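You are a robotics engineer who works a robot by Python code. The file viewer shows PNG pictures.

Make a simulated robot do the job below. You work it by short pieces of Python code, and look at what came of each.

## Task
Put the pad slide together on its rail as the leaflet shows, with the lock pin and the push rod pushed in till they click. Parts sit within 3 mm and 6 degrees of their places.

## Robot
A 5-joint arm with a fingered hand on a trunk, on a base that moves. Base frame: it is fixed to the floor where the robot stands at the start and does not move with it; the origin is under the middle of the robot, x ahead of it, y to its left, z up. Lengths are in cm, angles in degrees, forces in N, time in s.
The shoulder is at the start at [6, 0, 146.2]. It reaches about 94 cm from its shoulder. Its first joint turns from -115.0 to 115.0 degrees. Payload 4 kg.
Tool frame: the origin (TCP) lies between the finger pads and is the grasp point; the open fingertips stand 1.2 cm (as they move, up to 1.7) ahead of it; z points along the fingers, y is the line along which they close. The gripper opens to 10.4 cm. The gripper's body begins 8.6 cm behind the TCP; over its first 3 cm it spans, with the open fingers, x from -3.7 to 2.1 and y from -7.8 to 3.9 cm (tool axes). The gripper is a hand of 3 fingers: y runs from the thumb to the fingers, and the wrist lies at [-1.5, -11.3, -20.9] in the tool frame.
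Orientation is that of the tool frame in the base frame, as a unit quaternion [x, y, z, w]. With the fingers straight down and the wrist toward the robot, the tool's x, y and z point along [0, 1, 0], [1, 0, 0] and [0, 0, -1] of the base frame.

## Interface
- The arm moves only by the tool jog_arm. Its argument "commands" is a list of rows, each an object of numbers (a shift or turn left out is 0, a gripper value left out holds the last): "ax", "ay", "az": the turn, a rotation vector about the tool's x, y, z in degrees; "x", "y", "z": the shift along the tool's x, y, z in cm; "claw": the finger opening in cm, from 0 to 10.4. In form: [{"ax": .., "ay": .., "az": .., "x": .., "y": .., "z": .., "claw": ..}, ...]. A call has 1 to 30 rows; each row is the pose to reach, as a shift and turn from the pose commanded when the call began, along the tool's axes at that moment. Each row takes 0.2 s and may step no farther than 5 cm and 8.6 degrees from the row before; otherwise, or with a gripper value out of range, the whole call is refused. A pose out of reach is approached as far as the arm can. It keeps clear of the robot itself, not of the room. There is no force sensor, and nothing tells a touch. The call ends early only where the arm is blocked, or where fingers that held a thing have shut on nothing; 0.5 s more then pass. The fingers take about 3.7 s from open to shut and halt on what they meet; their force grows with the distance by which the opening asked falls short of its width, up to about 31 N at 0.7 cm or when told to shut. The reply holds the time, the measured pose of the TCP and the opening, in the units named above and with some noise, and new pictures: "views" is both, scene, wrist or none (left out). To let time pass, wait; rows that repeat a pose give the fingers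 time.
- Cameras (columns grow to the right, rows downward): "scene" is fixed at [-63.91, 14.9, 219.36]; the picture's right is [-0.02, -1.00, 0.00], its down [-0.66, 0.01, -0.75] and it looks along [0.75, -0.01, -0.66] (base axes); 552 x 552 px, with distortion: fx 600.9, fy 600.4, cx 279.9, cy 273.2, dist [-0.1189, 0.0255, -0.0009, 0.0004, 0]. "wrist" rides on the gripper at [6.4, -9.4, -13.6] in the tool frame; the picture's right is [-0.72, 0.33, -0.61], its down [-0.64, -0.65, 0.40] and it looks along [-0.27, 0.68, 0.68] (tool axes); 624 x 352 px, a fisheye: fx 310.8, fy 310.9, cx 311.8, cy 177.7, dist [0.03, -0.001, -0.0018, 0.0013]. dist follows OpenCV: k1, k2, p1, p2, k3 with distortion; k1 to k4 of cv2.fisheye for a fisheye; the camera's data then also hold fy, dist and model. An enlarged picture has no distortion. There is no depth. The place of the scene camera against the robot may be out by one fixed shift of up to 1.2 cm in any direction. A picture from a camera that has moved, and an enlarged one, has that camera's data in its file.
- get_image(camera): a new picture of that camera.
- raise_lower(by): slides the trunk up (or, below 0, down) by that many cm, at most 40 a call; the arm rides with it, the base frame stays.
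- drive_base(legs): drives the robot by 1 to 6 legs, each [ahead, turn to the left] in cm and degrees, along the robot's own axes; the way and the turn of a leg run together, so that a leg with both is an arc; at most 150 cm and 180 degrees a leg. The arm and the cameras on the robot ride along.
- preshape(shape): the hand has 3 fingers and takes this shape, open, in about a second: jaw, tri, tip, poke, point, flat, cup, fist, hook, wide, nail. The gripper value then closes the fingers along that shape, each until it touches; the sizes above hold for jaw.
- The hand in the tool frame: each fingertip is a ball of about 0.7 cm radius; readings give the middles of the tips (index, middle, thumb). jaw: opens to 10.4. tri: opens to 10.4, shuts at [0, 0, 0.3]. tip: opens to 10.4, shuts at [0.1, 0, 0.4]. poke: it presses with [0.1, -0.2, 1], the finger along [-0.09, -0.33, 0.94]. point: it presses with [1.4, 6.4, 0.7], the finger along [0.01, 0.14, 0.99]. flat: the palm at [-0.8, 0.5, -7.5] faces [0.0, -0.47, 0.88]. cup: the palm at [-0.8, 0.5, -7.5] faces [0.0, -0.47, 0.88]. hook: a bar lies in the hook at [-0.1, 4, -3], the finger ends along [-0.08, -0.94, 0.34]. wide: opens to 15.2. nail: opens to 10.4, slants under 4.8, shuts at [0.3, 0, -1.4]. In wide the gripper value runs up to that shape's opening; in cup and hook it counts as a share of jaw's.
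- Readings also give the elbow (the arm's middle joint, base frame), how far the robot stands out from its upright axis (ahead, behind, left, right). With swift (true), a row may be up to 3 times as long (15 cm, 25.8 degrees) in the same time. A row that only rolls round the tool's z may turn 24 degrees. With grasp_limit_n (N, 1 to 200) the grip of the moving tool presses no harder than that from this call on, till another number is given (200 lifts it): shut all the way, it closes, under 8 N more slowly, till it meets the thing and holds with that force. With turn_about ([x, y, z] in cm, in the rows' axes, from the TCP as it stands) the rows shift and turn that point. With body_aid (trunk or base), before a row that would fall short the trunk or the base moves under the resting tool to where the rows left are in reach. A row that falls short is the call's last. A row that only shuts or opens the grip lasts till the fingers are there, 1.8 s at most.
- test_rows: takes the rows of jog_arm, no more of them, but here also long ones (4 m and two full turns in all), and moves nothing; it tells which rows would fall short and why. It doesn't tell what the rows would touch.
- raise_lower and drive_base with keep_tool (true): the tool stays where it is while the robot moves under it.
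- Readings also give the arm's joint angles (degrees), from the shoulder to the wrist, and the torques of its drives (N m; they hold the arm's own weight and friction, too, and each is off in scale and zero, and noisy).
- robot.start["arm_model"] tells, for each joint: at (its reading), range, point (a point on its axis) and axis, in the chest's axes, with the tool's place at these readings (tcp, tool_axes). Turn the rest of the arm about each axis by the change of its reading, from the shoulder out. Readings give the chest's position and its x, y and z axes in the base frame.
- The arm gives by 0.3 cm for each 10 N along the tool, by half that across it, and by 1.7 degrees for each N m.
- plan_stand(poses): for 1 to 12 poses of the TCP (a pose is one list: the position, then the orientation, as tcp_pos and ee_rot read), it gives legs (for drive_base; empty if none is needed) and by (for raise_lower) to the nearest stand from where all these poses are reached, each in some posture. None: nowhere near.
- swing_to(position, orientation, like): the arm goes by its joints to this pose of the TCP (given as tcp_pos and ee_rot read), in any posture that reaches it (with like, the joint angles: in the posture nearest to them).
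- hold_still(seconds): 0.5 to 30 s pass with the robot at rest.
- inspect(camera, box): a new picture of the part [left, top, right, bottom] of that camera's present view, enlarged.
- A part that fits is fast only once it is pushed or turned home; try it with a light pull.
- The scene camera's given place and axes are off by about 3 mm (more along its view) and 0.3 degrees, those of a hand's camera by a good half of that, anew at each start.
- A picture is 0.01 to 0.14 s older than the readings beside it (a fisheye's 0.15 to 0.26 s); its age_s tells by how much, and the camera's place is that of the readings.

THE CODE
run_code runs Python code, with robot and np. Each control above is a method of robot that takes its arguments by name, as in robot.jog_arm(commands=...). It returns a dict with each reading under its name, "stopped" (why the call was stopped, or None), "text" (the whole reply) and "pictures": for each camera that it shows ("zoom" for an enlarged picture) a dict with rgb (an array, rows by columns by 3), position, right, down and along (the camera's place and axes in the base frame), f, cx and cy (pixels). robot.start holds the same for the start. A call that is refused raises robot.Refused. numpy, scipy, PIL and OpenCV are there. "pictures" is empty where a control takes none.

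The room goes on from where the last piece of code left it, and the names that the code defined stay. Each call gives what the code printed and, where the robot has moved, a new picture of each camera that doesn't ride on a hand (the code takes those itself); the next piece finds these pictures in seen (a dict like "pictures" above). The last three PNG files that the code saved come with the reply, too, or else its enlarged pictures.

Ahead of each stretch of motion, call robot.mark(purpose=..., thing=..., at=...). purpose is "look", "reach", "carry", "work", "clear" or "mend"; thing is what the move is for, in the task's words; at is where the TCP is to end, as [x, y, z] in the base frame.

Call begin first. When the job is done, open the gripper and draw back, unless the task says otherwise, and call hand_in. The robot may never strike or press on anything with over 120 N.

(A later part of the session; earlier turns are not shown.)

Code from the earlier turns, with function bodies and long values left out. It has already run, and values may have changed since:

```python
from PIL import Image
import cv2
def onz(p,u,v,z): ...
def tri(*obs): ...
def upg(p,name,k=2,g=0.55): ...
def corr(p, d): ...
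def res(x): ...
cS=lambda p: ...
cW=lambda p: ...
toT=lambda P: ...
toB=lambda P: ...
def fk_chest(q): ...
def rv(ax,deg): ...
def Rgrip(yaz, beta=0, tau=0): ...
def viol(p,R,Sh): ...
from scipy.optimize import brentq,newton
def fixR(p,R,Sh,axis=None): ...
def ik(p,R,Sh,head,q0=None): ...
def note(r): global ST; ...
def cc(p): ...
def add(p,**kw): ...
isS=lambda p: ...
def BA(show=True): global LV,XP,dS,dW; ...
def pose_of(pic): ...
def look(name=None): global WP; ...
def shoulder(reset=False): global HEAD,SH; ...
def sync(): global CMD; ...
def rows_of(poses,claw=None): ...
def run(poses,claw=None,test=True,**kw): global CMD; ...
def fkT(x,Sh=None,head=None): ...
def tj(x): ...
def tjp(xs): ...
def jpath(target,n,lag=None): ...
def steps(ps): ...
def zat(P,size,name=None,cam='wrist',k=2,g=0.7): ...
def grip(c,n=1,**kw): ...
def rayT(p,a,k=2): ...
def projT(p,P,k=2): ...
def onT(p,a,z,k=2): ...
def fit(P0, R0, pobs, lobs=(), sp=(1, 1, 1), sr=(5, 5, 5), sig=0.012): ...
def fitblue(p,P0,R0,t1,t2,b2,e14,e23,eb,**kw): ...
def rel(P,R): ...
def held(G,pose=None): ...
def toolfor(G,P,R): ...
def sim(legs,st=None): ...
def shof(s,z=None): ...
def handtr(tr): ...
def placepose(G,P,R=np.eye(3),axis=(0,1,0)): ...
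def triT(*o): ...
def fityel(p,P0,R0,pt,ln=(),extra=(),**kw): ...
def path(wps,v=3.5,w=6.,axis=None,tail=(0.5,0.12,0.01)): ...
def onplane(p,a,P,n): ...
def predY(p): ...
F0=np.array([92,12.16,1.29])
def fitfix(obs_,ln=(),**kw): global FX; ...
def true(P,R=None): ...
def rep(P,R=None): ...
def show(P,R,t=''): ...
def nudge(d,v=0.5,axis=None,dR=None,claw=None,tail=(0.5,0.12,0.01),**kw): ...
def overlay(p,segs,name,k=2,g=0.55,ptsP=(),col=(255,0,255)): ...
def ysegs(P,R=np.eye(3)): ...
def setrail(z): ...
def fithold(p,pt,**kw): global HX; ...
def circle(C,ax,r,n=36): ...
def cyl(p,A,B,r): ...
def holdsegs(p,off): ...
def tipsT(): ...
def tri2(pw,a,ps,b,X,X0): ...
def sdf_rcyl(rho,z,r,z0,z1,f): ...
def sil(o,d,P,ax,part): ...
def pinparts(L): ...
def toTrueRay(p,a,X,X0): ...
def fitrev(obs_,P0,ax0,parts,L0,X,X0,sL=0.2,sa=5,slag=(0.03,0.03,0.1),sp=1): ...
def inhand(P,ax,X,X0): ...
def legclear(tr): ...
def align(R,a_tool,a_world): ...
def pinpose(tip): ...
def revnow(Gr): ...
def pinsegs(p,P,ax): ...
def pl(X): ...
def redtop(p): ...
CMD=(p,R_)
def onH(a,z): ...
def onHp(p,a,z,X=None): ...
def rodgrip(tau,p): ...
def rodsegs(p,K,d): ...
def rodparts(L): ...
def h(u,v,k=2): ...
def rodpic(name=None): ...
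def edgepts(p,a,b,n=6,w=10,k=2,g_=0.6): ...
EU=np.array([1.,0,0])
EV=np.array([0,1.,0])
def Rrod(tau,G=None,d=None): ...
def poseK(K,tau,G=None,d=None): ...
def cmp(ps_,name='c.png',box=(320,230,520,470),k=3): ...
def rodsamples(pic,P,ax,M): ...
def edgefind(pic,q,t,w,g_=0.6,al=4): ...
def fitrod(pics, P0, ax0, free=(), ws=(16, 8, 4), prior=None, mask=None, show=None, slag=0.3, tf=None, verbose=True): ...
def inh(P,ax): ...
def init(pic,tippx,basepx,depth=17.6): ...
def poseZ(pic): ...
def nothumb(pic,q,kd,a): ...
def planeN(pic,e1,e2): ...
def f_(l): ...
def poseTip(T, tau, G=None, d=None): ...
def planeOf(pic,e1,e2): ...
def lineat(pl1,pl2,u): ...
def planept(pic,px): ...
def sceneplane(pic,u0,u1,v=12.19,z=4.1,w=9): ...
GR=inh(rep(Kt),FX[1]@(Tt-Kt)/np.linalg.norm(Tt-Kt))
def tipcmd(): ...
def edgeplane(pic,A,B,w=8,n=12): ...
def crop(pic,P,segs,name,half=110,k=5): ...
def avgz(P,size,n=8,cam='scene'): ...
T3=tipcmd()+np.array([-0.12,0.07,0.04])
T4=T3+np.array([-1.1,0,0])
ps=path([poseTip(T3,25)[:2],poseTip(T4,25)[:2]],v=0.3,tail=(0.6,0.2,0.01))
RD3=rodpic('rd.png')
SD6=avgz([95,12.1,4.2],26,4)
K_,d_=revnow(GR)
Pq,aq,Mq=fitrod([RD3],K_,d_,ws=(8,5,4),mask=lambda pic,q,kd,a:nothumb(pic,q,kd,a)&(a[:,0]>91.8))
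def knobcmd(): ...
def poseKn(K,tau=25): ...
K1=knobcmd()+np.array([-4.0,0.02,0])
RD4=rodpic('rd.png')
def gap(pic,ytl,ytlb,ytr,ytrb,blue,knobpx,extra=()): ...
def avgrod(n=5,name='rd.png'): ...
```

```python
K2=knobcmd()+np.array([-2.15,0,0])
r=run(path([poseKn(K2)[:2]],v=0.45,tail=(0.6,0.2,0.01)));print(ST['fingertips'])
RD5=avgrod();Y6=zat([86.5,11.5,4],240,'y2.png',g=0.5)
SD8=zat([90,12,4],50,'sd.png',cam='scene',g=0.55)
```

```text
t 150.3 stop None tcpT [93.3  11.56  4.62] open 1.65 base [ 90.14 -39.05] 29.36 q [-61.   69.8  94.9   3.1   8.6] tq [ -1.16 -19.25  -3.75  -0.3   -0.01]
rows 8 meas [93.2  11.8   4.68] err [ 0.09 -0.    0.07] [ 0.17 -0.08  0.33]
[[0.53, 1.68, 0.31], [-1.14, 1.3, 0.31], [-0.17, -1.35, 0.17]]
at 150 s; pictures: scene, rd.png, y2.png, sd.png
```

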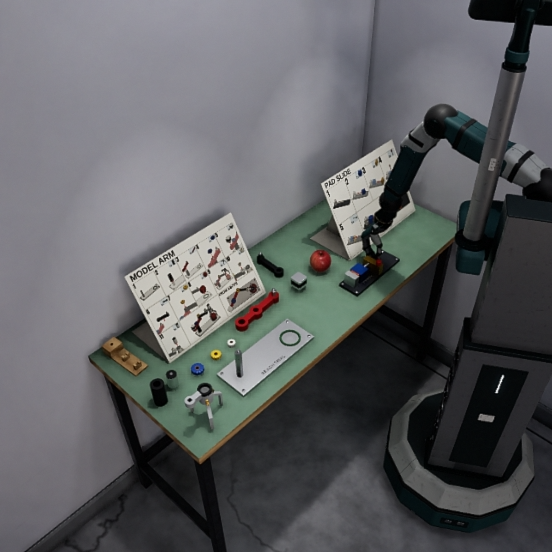

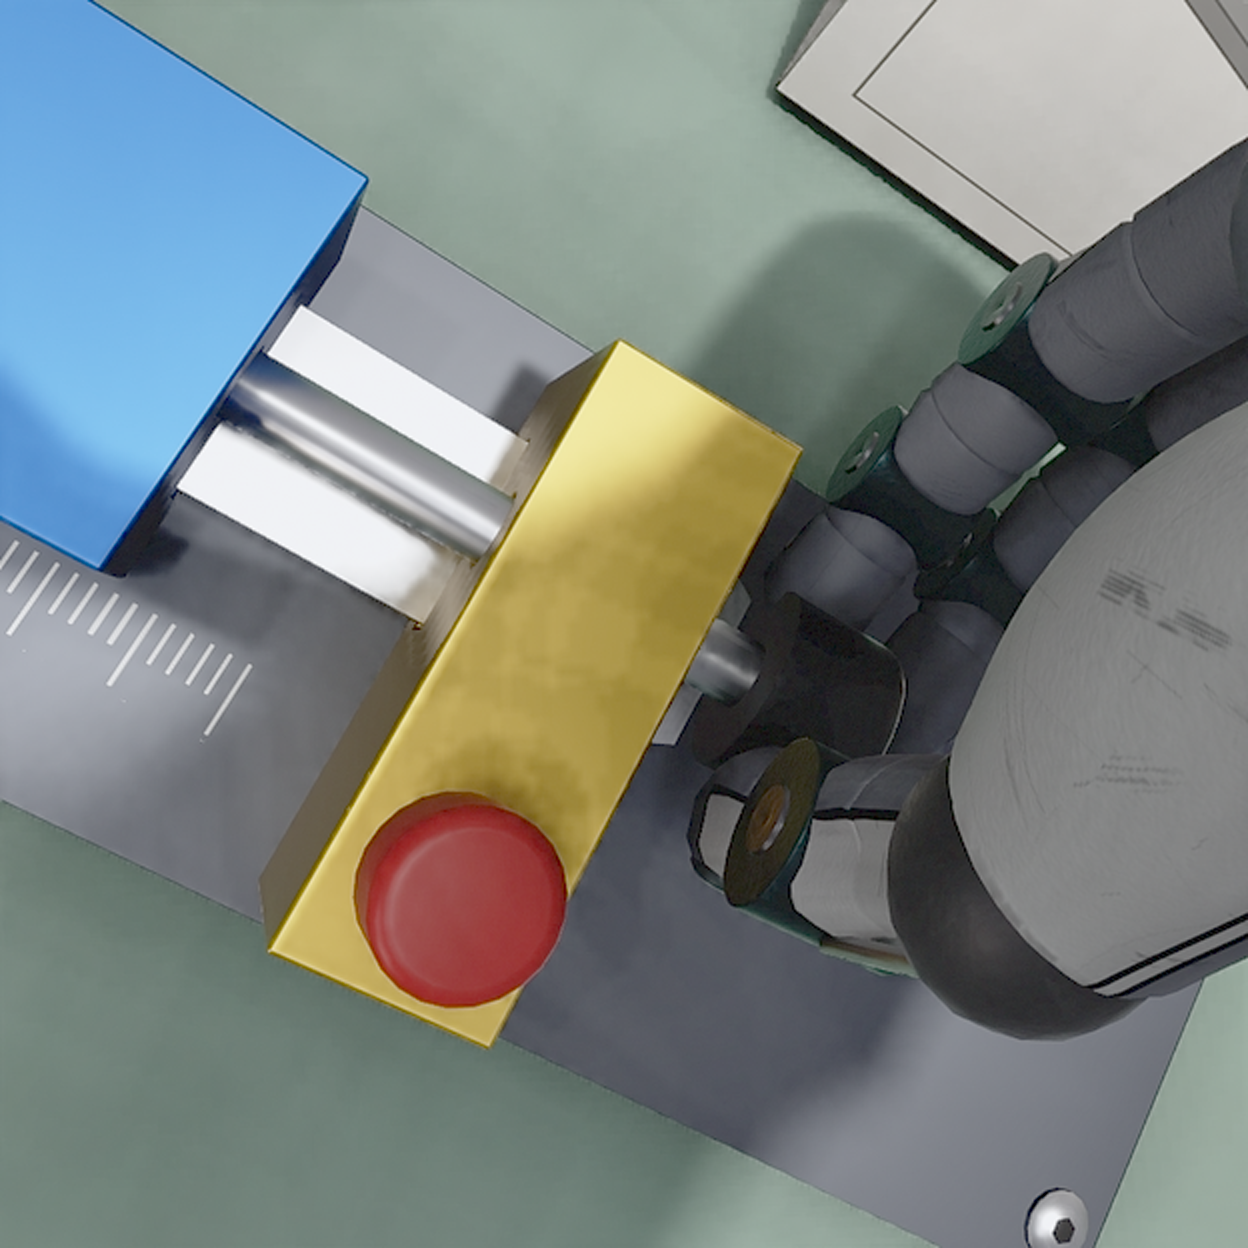

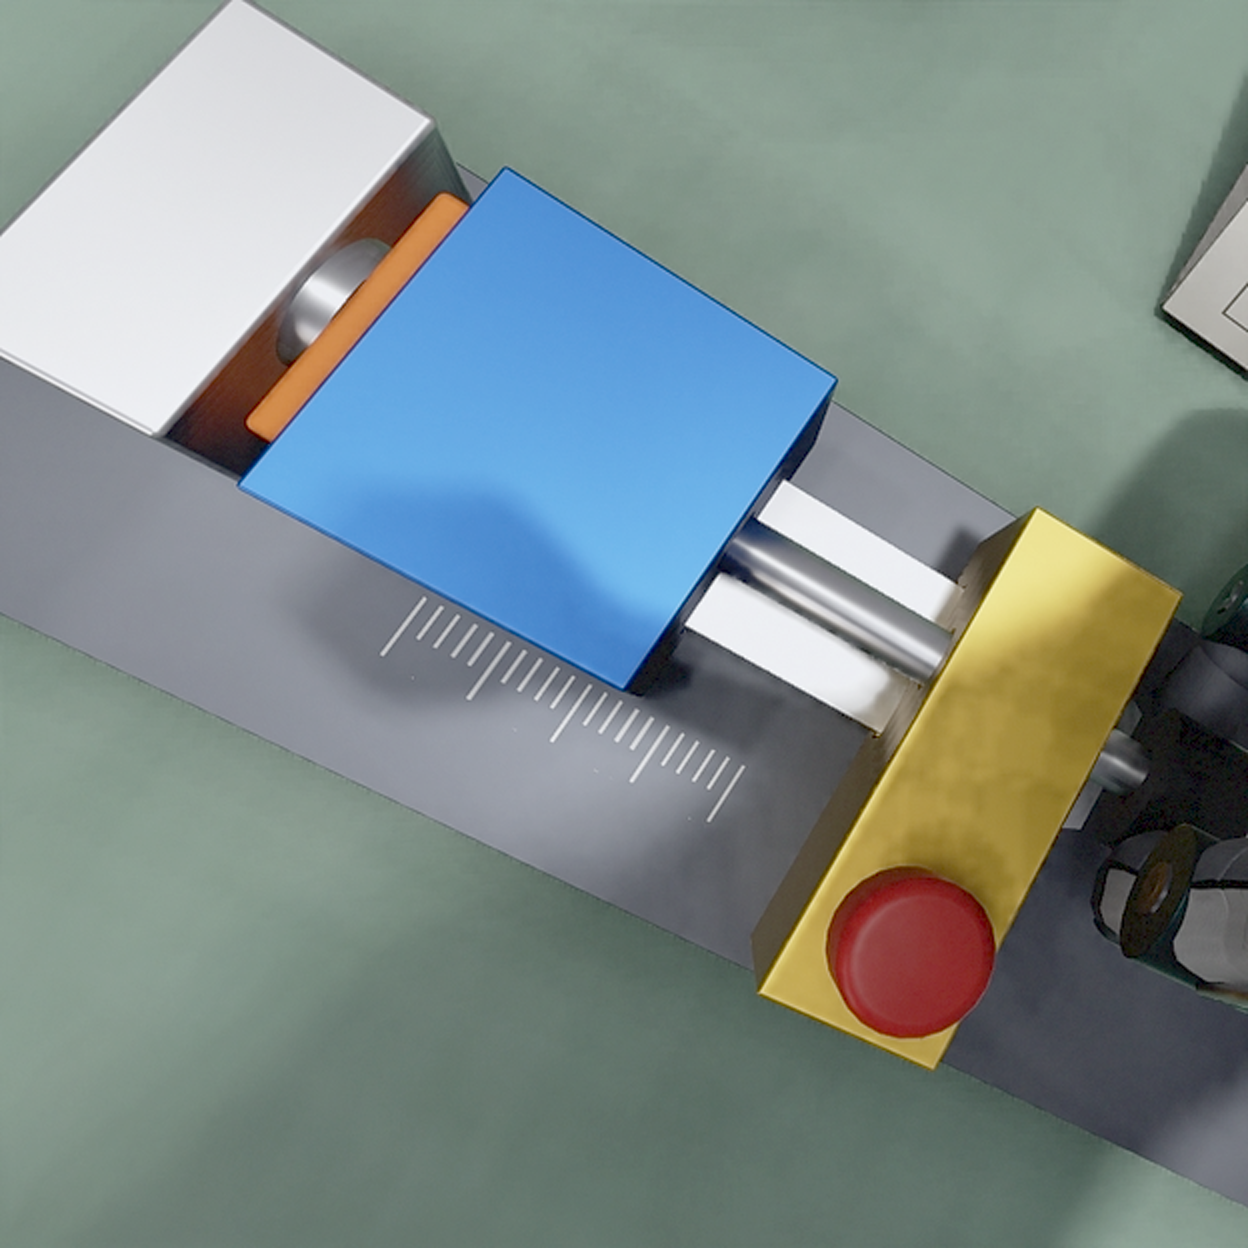

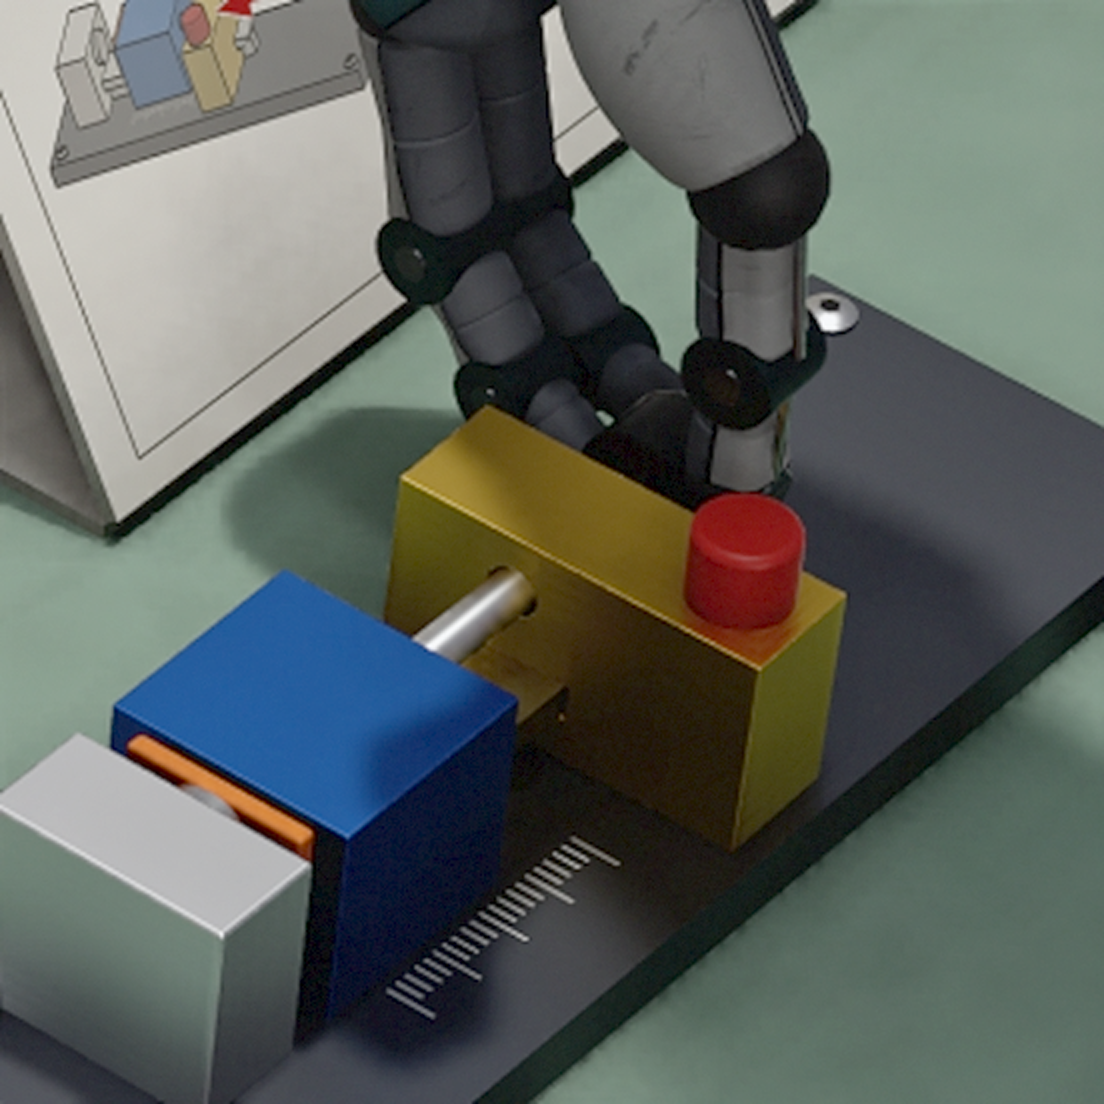

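```python
def gap2(ob,pic,ycorn,blue,knobpx):
    fitfix(ob,sr=(.15,.15,.4))
    zt=rep([88,12,5.26])[2]
    yc=np.array([true(onT(pic,a,zt)) for a in ycorn]);print('yellow',yc[:,:2].round(2).tolist(),'yaw',np.degrees(np.arctan2(-(yc[0]+yc[1]-yc[2]-yc[3])[0],(yc[0]+yc[1]-yc[2]-yc[3])[1])).round(1))
    b=[true(onT(pic,a,zt)) for a in blue];print('blue back',b)
    us=[]
    for a in knobpx:
        def f(u):
            t=np.linspace(0,2*np.pi,181);cs=(np.c_[u+0*t,12.18+1.097*np.cos(t),4.19+1.097*np.sin(t)]-F0)@FX[1].T+FX[0];q=projT(pic,cs)
            return cv2.pointPolygonTest(q.astype(np.float32),(float(a[0]),float(a[1])),True)
        uu=np.arange(91.3,96,0.01);dd=np.array([f(u) for u in uu]);us.append(uu[dd>=min(0,dd.max())].max())
    print('knob front',np.round(us,2),'distance to blue',np.round(np.array(us)-np.mean([x[0] for x in b]),2))
gap2([(Y6,'o0',(383,655)),(Y6,'o20',(710,821)),(Y6,'i20',(744,766)),(Y6,'o10',(553,740)),(Y6,'anvTFR',(160,436)),(Y6,'anvTBR',(435,121)),(RD5,'screwFR',(1064,1231)),(RD5,'o20',(208,734)),(RD5,'o10',(10,634))],RD5,[(619,339),(803,451),(267,951),(491,1050)],[(369,178),(103,571)],[(695,725),(760,610)])
Z1=avgz([92,13.5,4.8],70,6,cam='wrist');Image.fromarray(cv2.resize((255*(Z1['rgb']/255.)**0.42).astype(np.uint8),None,fx=2,fy=2,interpolation=cv2.INTER_CUBIC)).save('z1.png')
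```

```text
fit [92.02 12.23  1.07] rpy [-0.16 -0.09 -0.06] maxres 1.9 sd [0.01 0.01 0.02 0.12 0.1  0.04]
 offset [ 0.02  0.07 -0.22]
yellow [[88.77, 14.4], [91.15, 14.46], [88.93, 7.52], [91.31, 7.58]] yaw 1.3
blue back [array([85.78, 14.41,  5.27]), array([85.81,  9.84,  5.26])]
knob front [92.11 92.12] distance to blue [6.32 6.33]
at 150 s; pictures: z1.png
```

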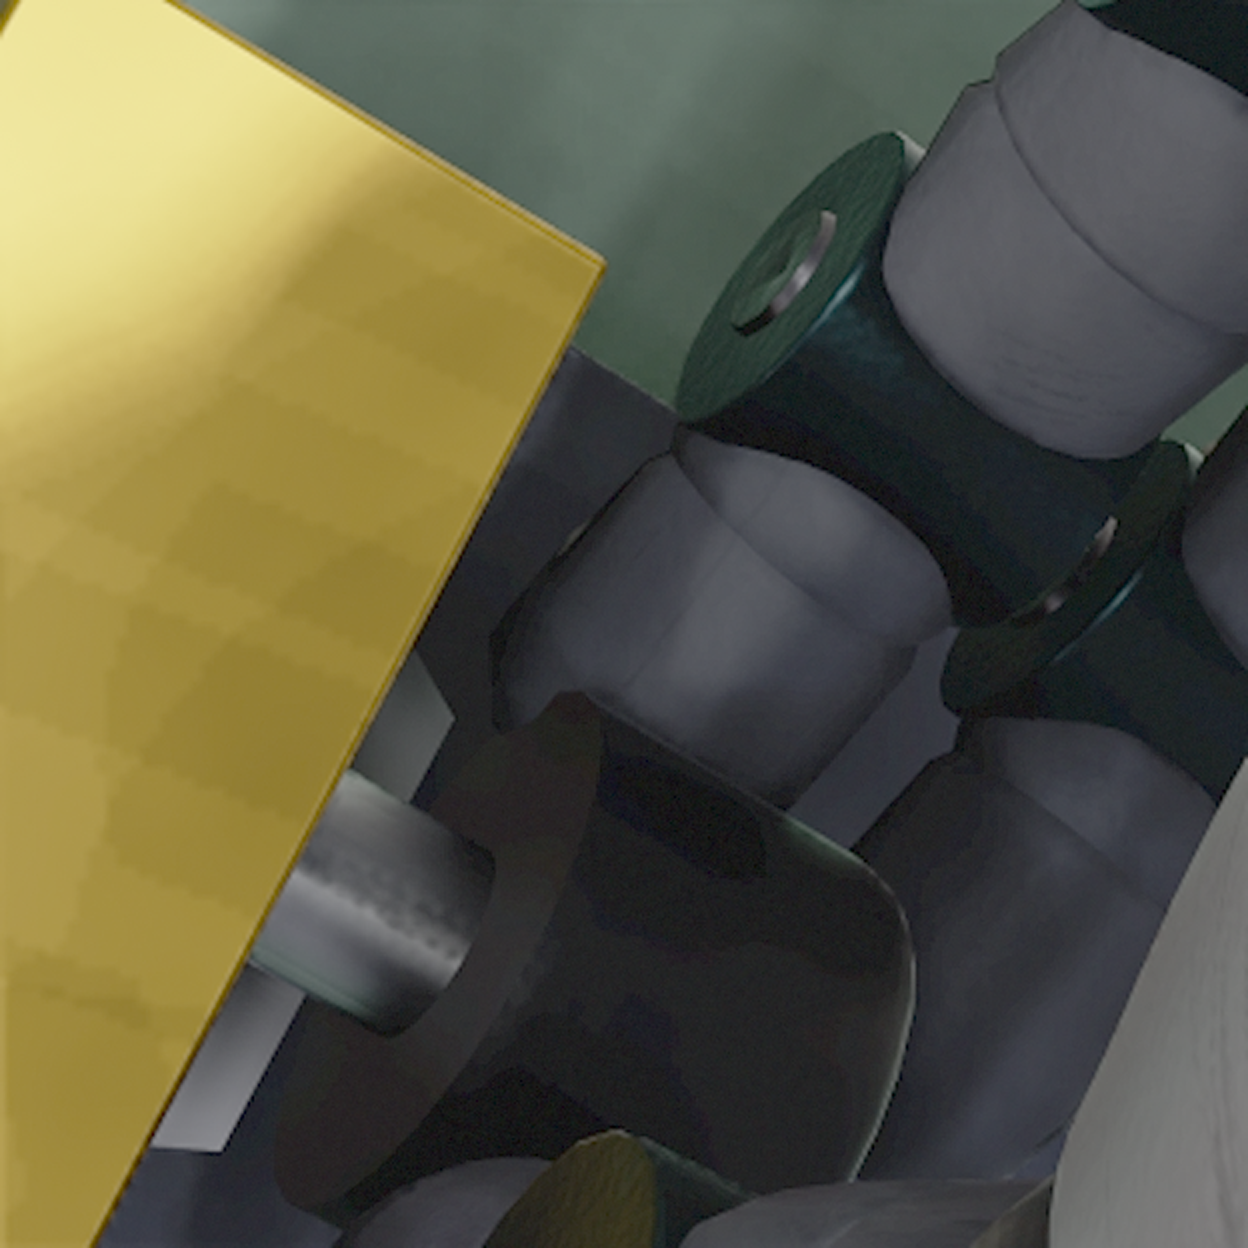

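```python
K3=knobcmd()+np.array([-0.55,0.02,0])
r=run(path([poseKn(K3)[:2]],v=0.3,tail=(0.6,0.2,0.01)));print(ST['fingertips'])
RD6=avgrod();Y7=zat([86.5,11.5,4],240,'y2.png',g=0.5)
```

```text
t 151.7 stop None tcpT [93.06 11.75  4.54] open 1.65 base [ 90.15 -39.04] 29.26 q [-61.2  69.9  94.8   3.2   9.1] tq [ -6.62 -19.79  -3.3   -0.27   0.33]
rows 5 meas [93.04 11.91  4.65] err [0.48 0.1  0.04] [ 0.12 -0.11 -0.06]
[[0.53, 1.68, 0.31], [-1.18, 1.3, 0.3], [-0.17, -1.35, 0.17]]
at 152 s; pictures: scene, rd.png, y2.png
```

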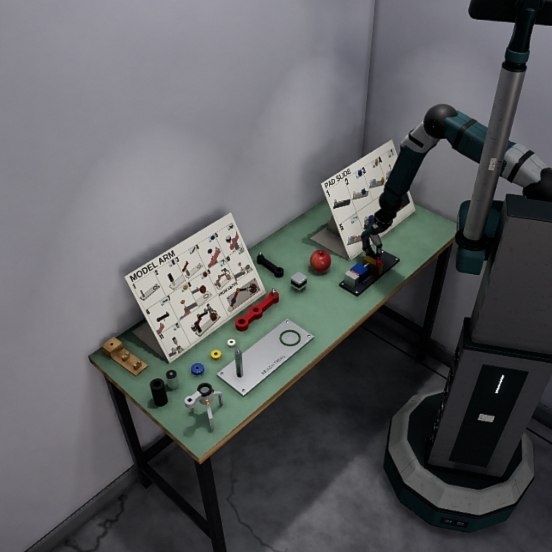

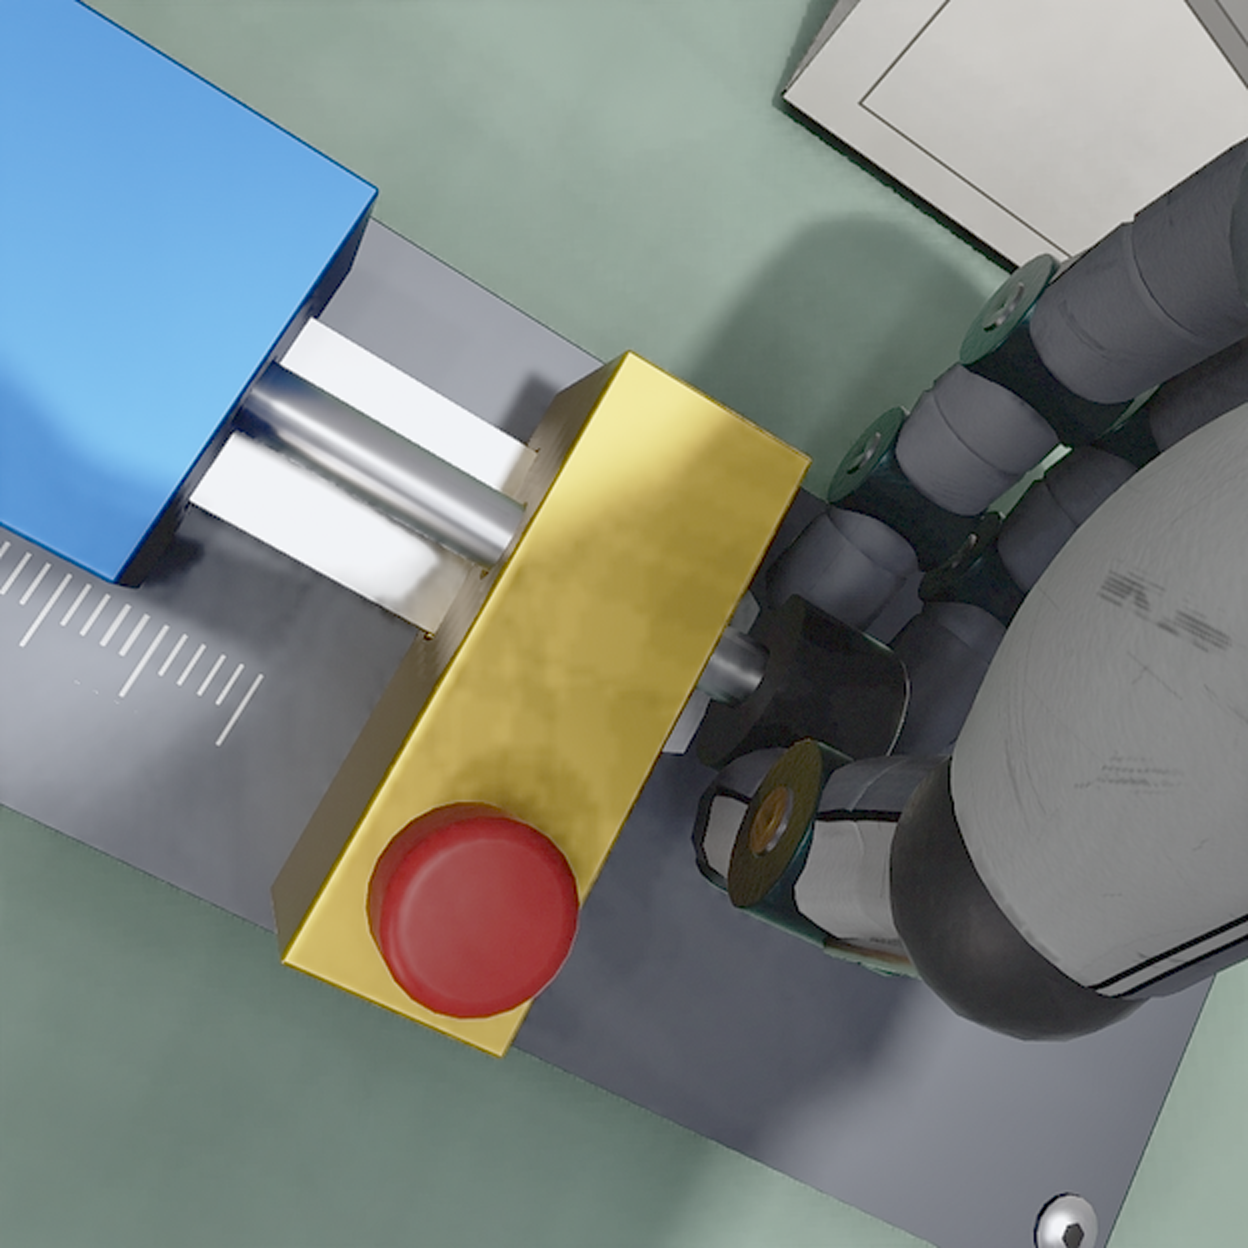

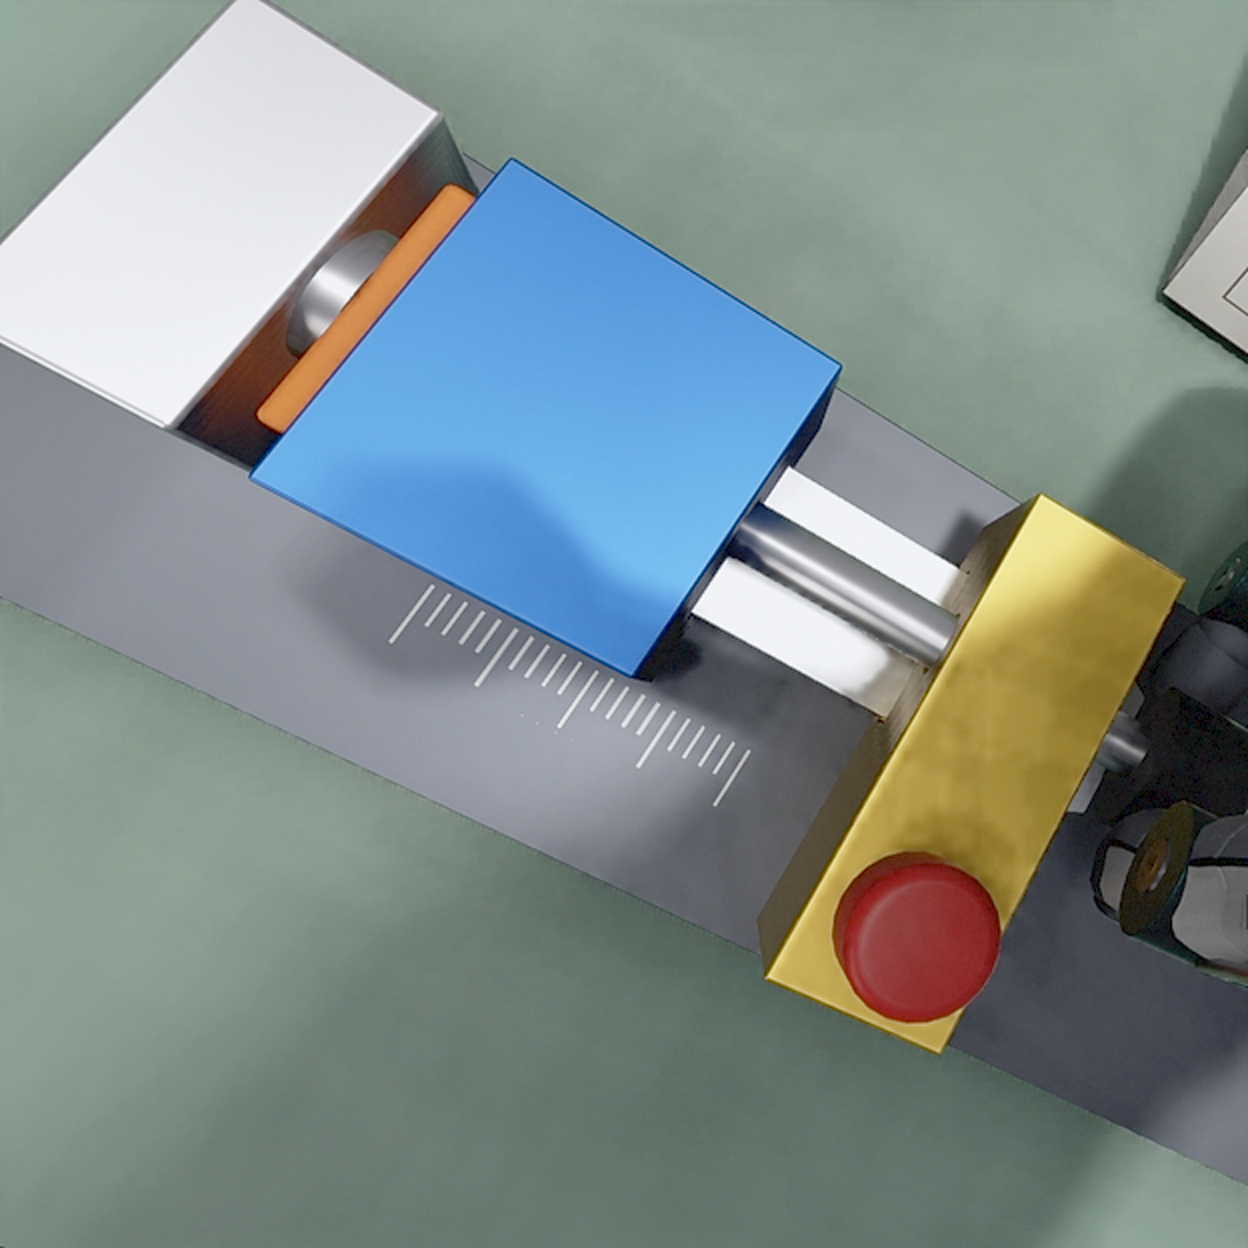

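```python
gap2([(Y7,'o0',(391,642)),(Y7,'o20',(715,805)),(Y7,'i20',(749,751)),(Y7,'o10',(560,726)),(Y7,'anvTFR',(172,429)),(Y7,'anvTBR',(443,114)),(RD6,'screwFR',(1073,1235)),(RD6,'o20',(219,745)),(RD6,'o10',(23,645))],RD6,[(629,349),(811,461),(281,963),(504,1059)],[(379,190),(117,583)],[(699,727),(764,612)])
```

```text
fit [92.03 12.32  0.99] rpy [-0.19 -0.09 -0.27] maxres 1.6 sd [0.01 0.01 0.02 0.12 0.1  0.04]
 offset [ 0.03  0.16 -0.3 ]
yellow [[88.77, 14.42], [91.15, 14.45], [88.93, 7.51], [91.32, 7.58]] yaw 1.3
blue back [array([85.77, 14.42,  5.27]), array([85.81,  9.86,  5.26])]
knob front [92.02 92.02] distance to blue [6.23 6.23]
at 152 s; pictures: none, as the robot has not moved
```

```python
K4_=knobcmd()+np.array([-0.5,0,0])
r=run(path([poseKn(K4_)[:2]],v=0.3,tail=(0.6,0.2,0.01)));print(ST['fingertips'])
RD7=avgrod();Y8=zat([86.5,11.5,4],240,'y2.png',g=0.5)
```

```text
t 152.8 stop None tcpT [93.01 11.76  4.59] open 1.76 base [ 90.15 -39.04] 29.26 q [-61.3  69.9  94.7   3.4   9.7] tq [-11.19 -21.14  -3.6   -0.58   0.61]
rows 5 meas [93.   11.72  4.65] err [ 0.94 -0.09  0.04] [ 0.05 -0.03 -0.58]
[[0.66, 1.94, 0.5], [-1.24, 1.45, 0.3], [-0.18, -1.1, 0.17]]
at 153 s; pictures: scene, rd.png, y2.png
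```

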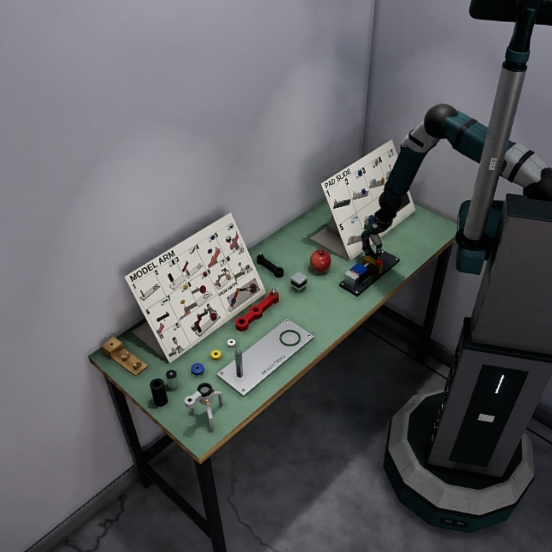

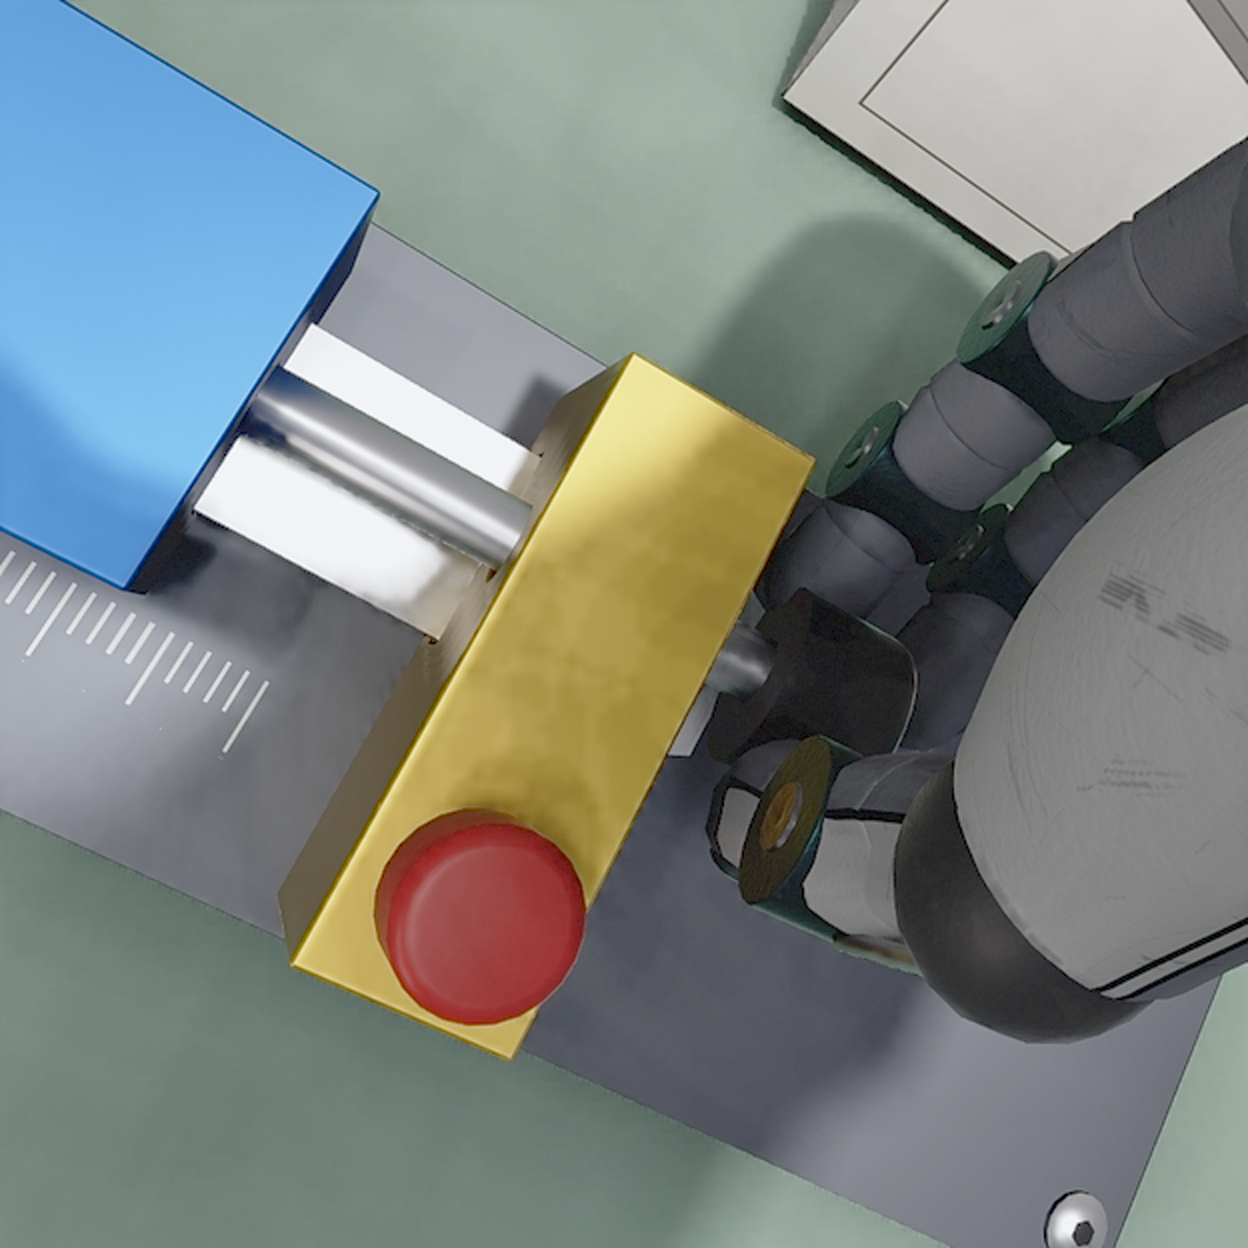

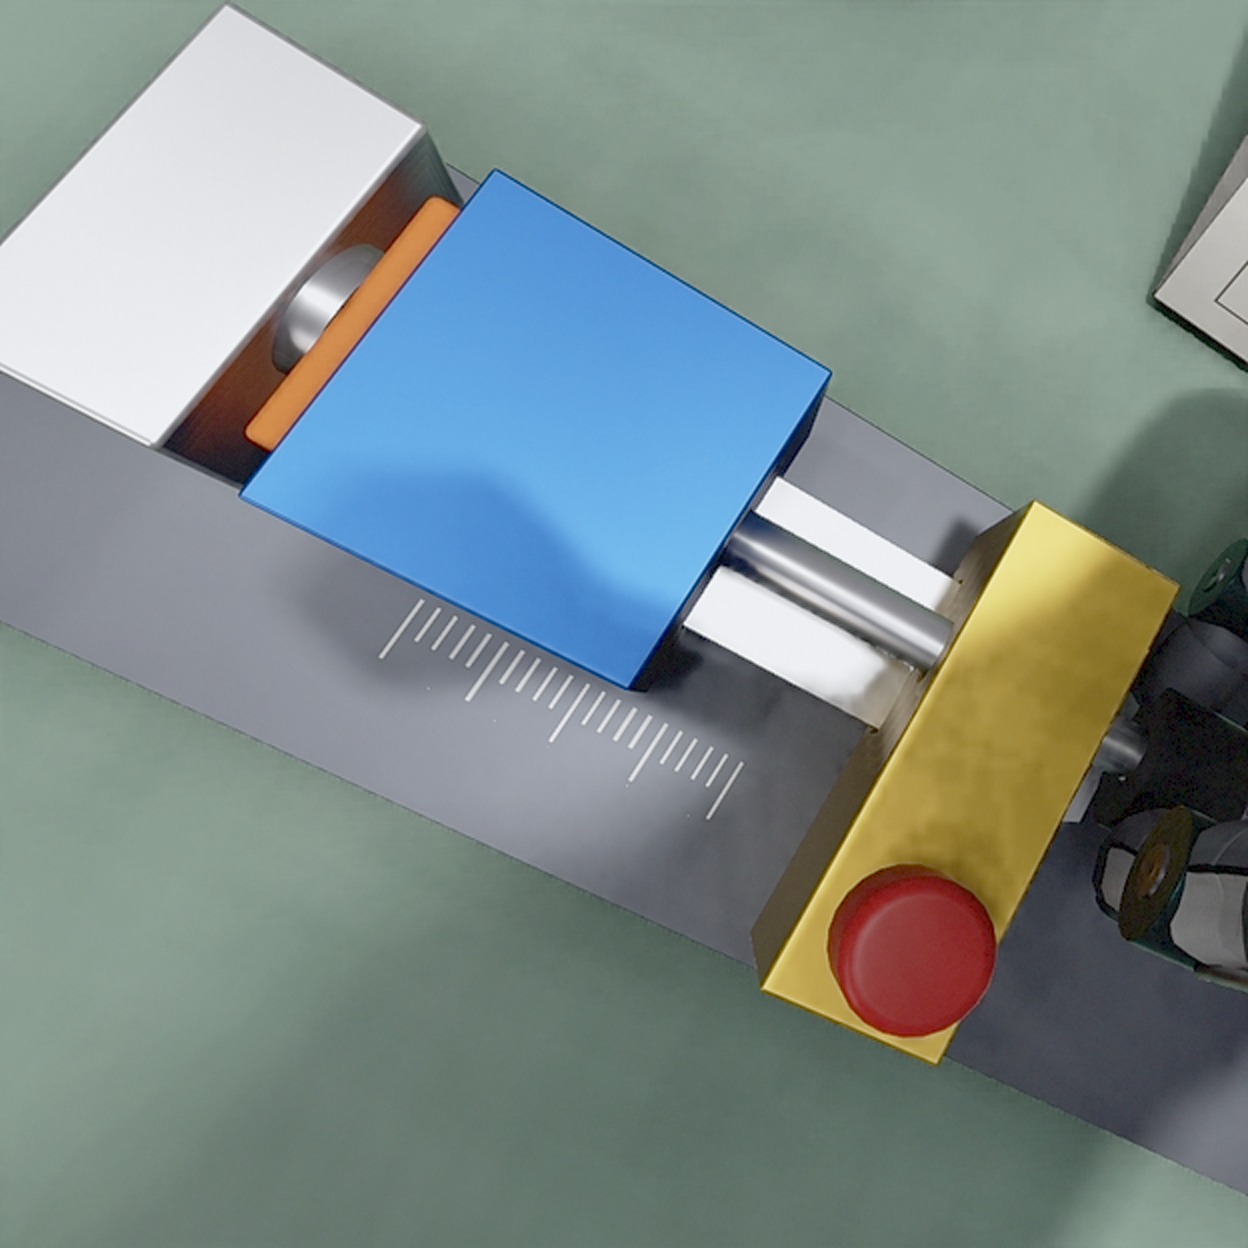

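```python
K5_=K1+np.array([1.2,0.02,0])
r=run(path([poseKn(K5_)[:2]],v=0.6,tail=(0.7,0.45,0.2,0.01)));print(ST['fingertips'])
RD8=avgrod();Y9=zat([86.5,11.5,4],240,'y2.png',g=0.5)
```

```text
t 155.1 stop None tcpT [96.29 11.8   4.64] open 1.4 base [ 90.14 -39.04] 29.36 q [-57.5  69.9  94.3   4.    5.1] tq [  0.78 -19.91  -3.26  -0.22  -0.15]
rows 11 meas [96.23 11.86  4.73] err [-0.22  0.04  0.12] [-0.15 -0.07  0.06]
[[0.62, 1.82, 0.48], [-1.11, 1.06, 0.32], [-0.03, -1.19, 0.23]]
at 155 s; pictures: scene, rd.png, y2.png
```

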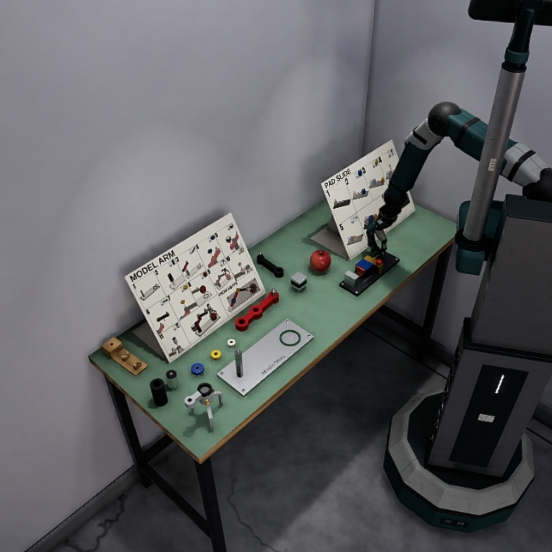

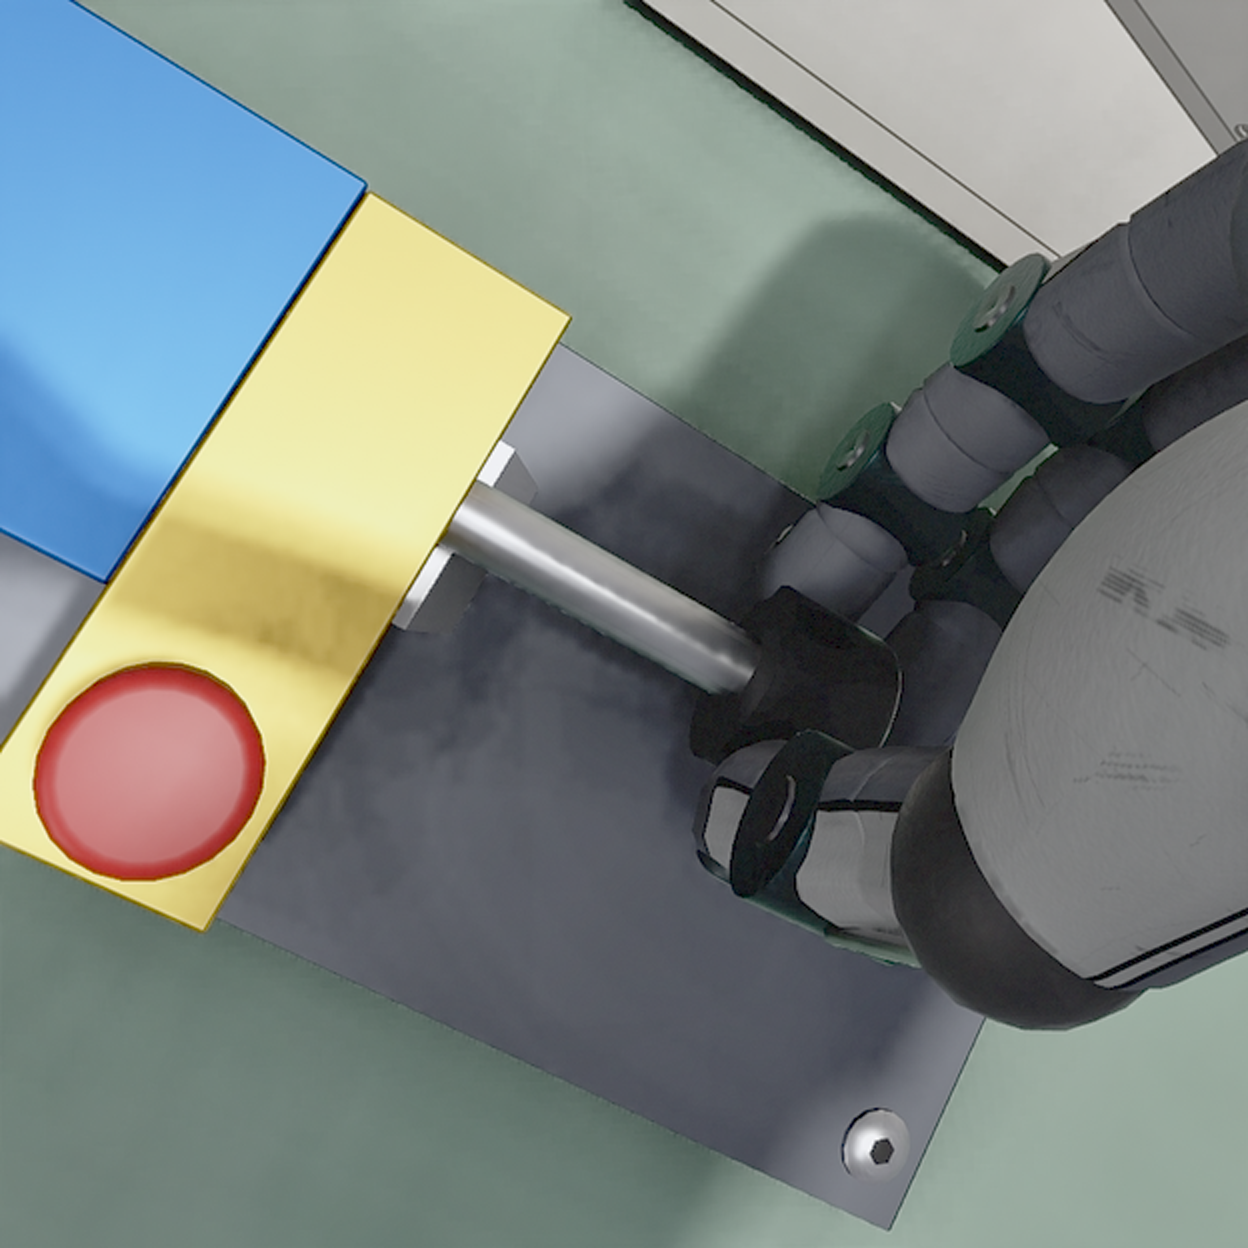

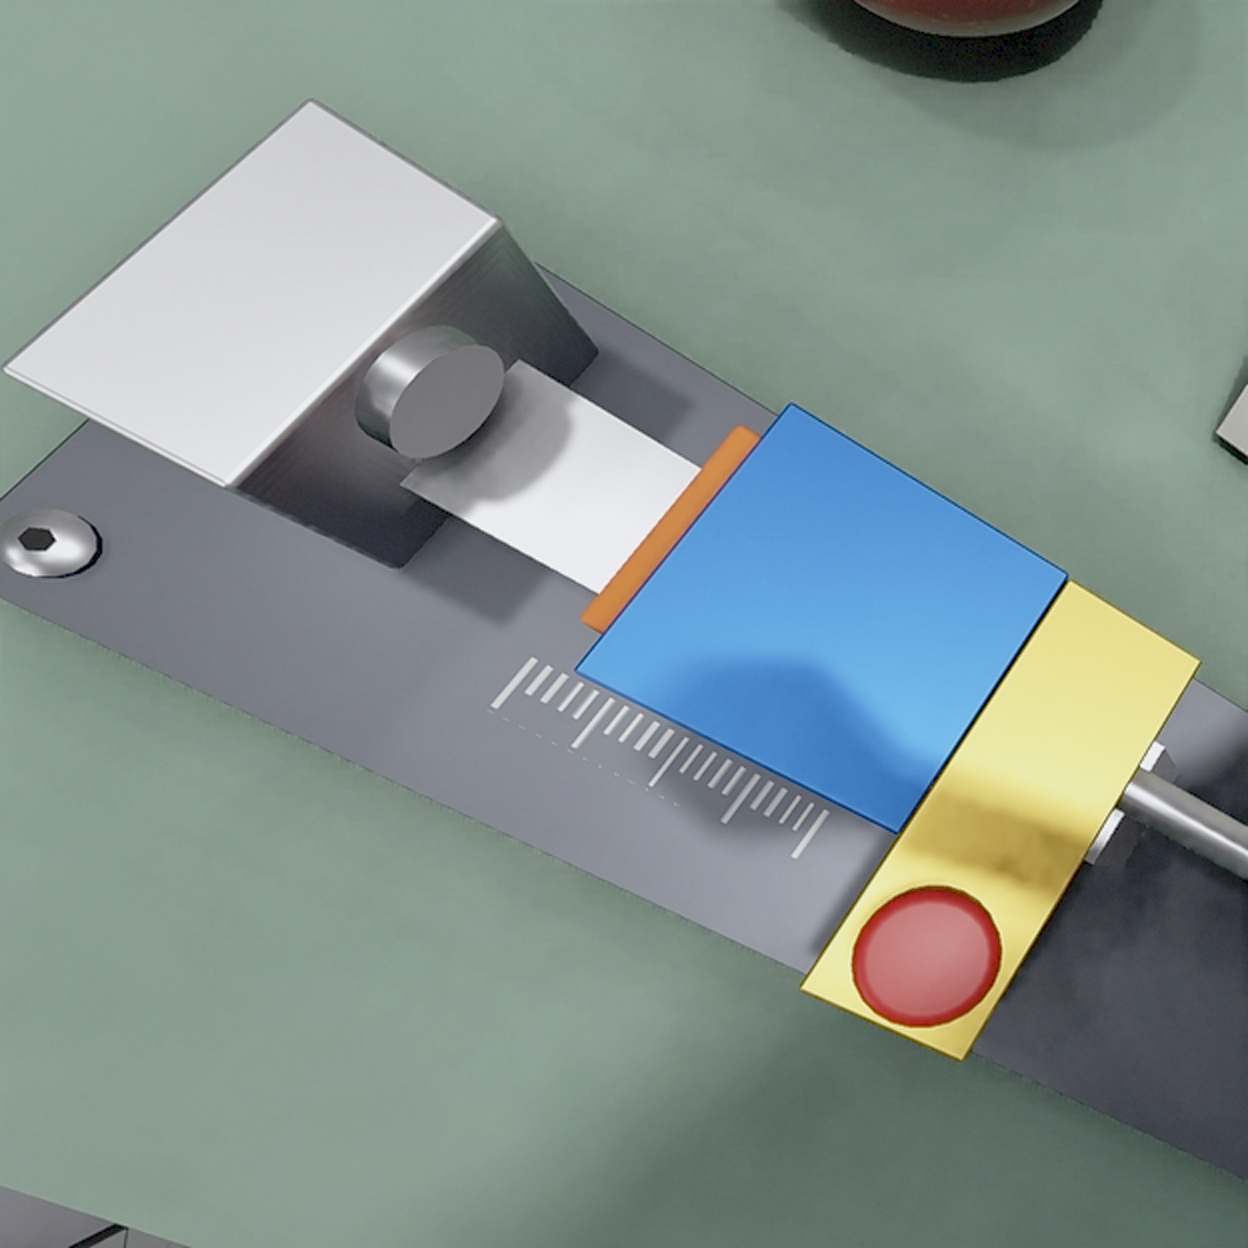

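```python
gap2([(Y9,'o0',(495,708)),(Y9,'o20',(795,857)),(Y9,'i20',(826,812)),(Y9,'o10',(652,785)),(Y9,'anvTFR',(231,488)),(Y9,'anvTBR',(501,220)),(RD8,'screwFR',(882,1151)),(RD8,'pFR',(890,1230))],RD8,[(370,192),(573,317),(-35,825),(204,932)],[(368,184),(105,584)],[(694,720),(759,604)])
K6_=knobcmd()+np.array([0.24,0,0])
r=run(path([poseKn(K6_)[:2]],v=0.3,tail=(0.4,0.01)));print(ST['fingertips'])
RD9=avgrod();Y10=zat([86.5,11.5,4],240,'y2.png',g=0.5)
```

```text
fit [92.05 12.14  1.09] rpy [-0.13 -0.06 -0.16] maxres 1.4 sd [0.01 0.   0.01 0.11 0.1  0.03]
 offset [ 0.05 -0.02 -0.2 ]
yellow [[88.86, 14.45], [91.23, 14.5], [89.05, 7.59], [91.32, 7.62]] yaw 1.1
blue back [array([88.81, 14.51,  5.26]), array([88.88,  9.94,  5.25])]
knob front [95.14 95.02] distance to blue [6.3  6.18]
t 155.9 stop None tcpT [96.61 11.73  4.57] open 1.39 base [ 90.14 -39.05] 29.36 q [-57.1  70.   94.2   4.1   4.8] tq [ -0.39 -19.29  -3.71  -0.09  -0.11]
rows 3 meas [96.7  11.82  4.72] err [0.01 0.01 0.1 ] [-0.23 -0.08  0.07]
[[0.62, 1.82, 0.48], [-1.07, 1.09, 0.27], [-0.03, -1.19, 0.23]]
at 156 s; pictures: scene, rd.png, y2.png
```

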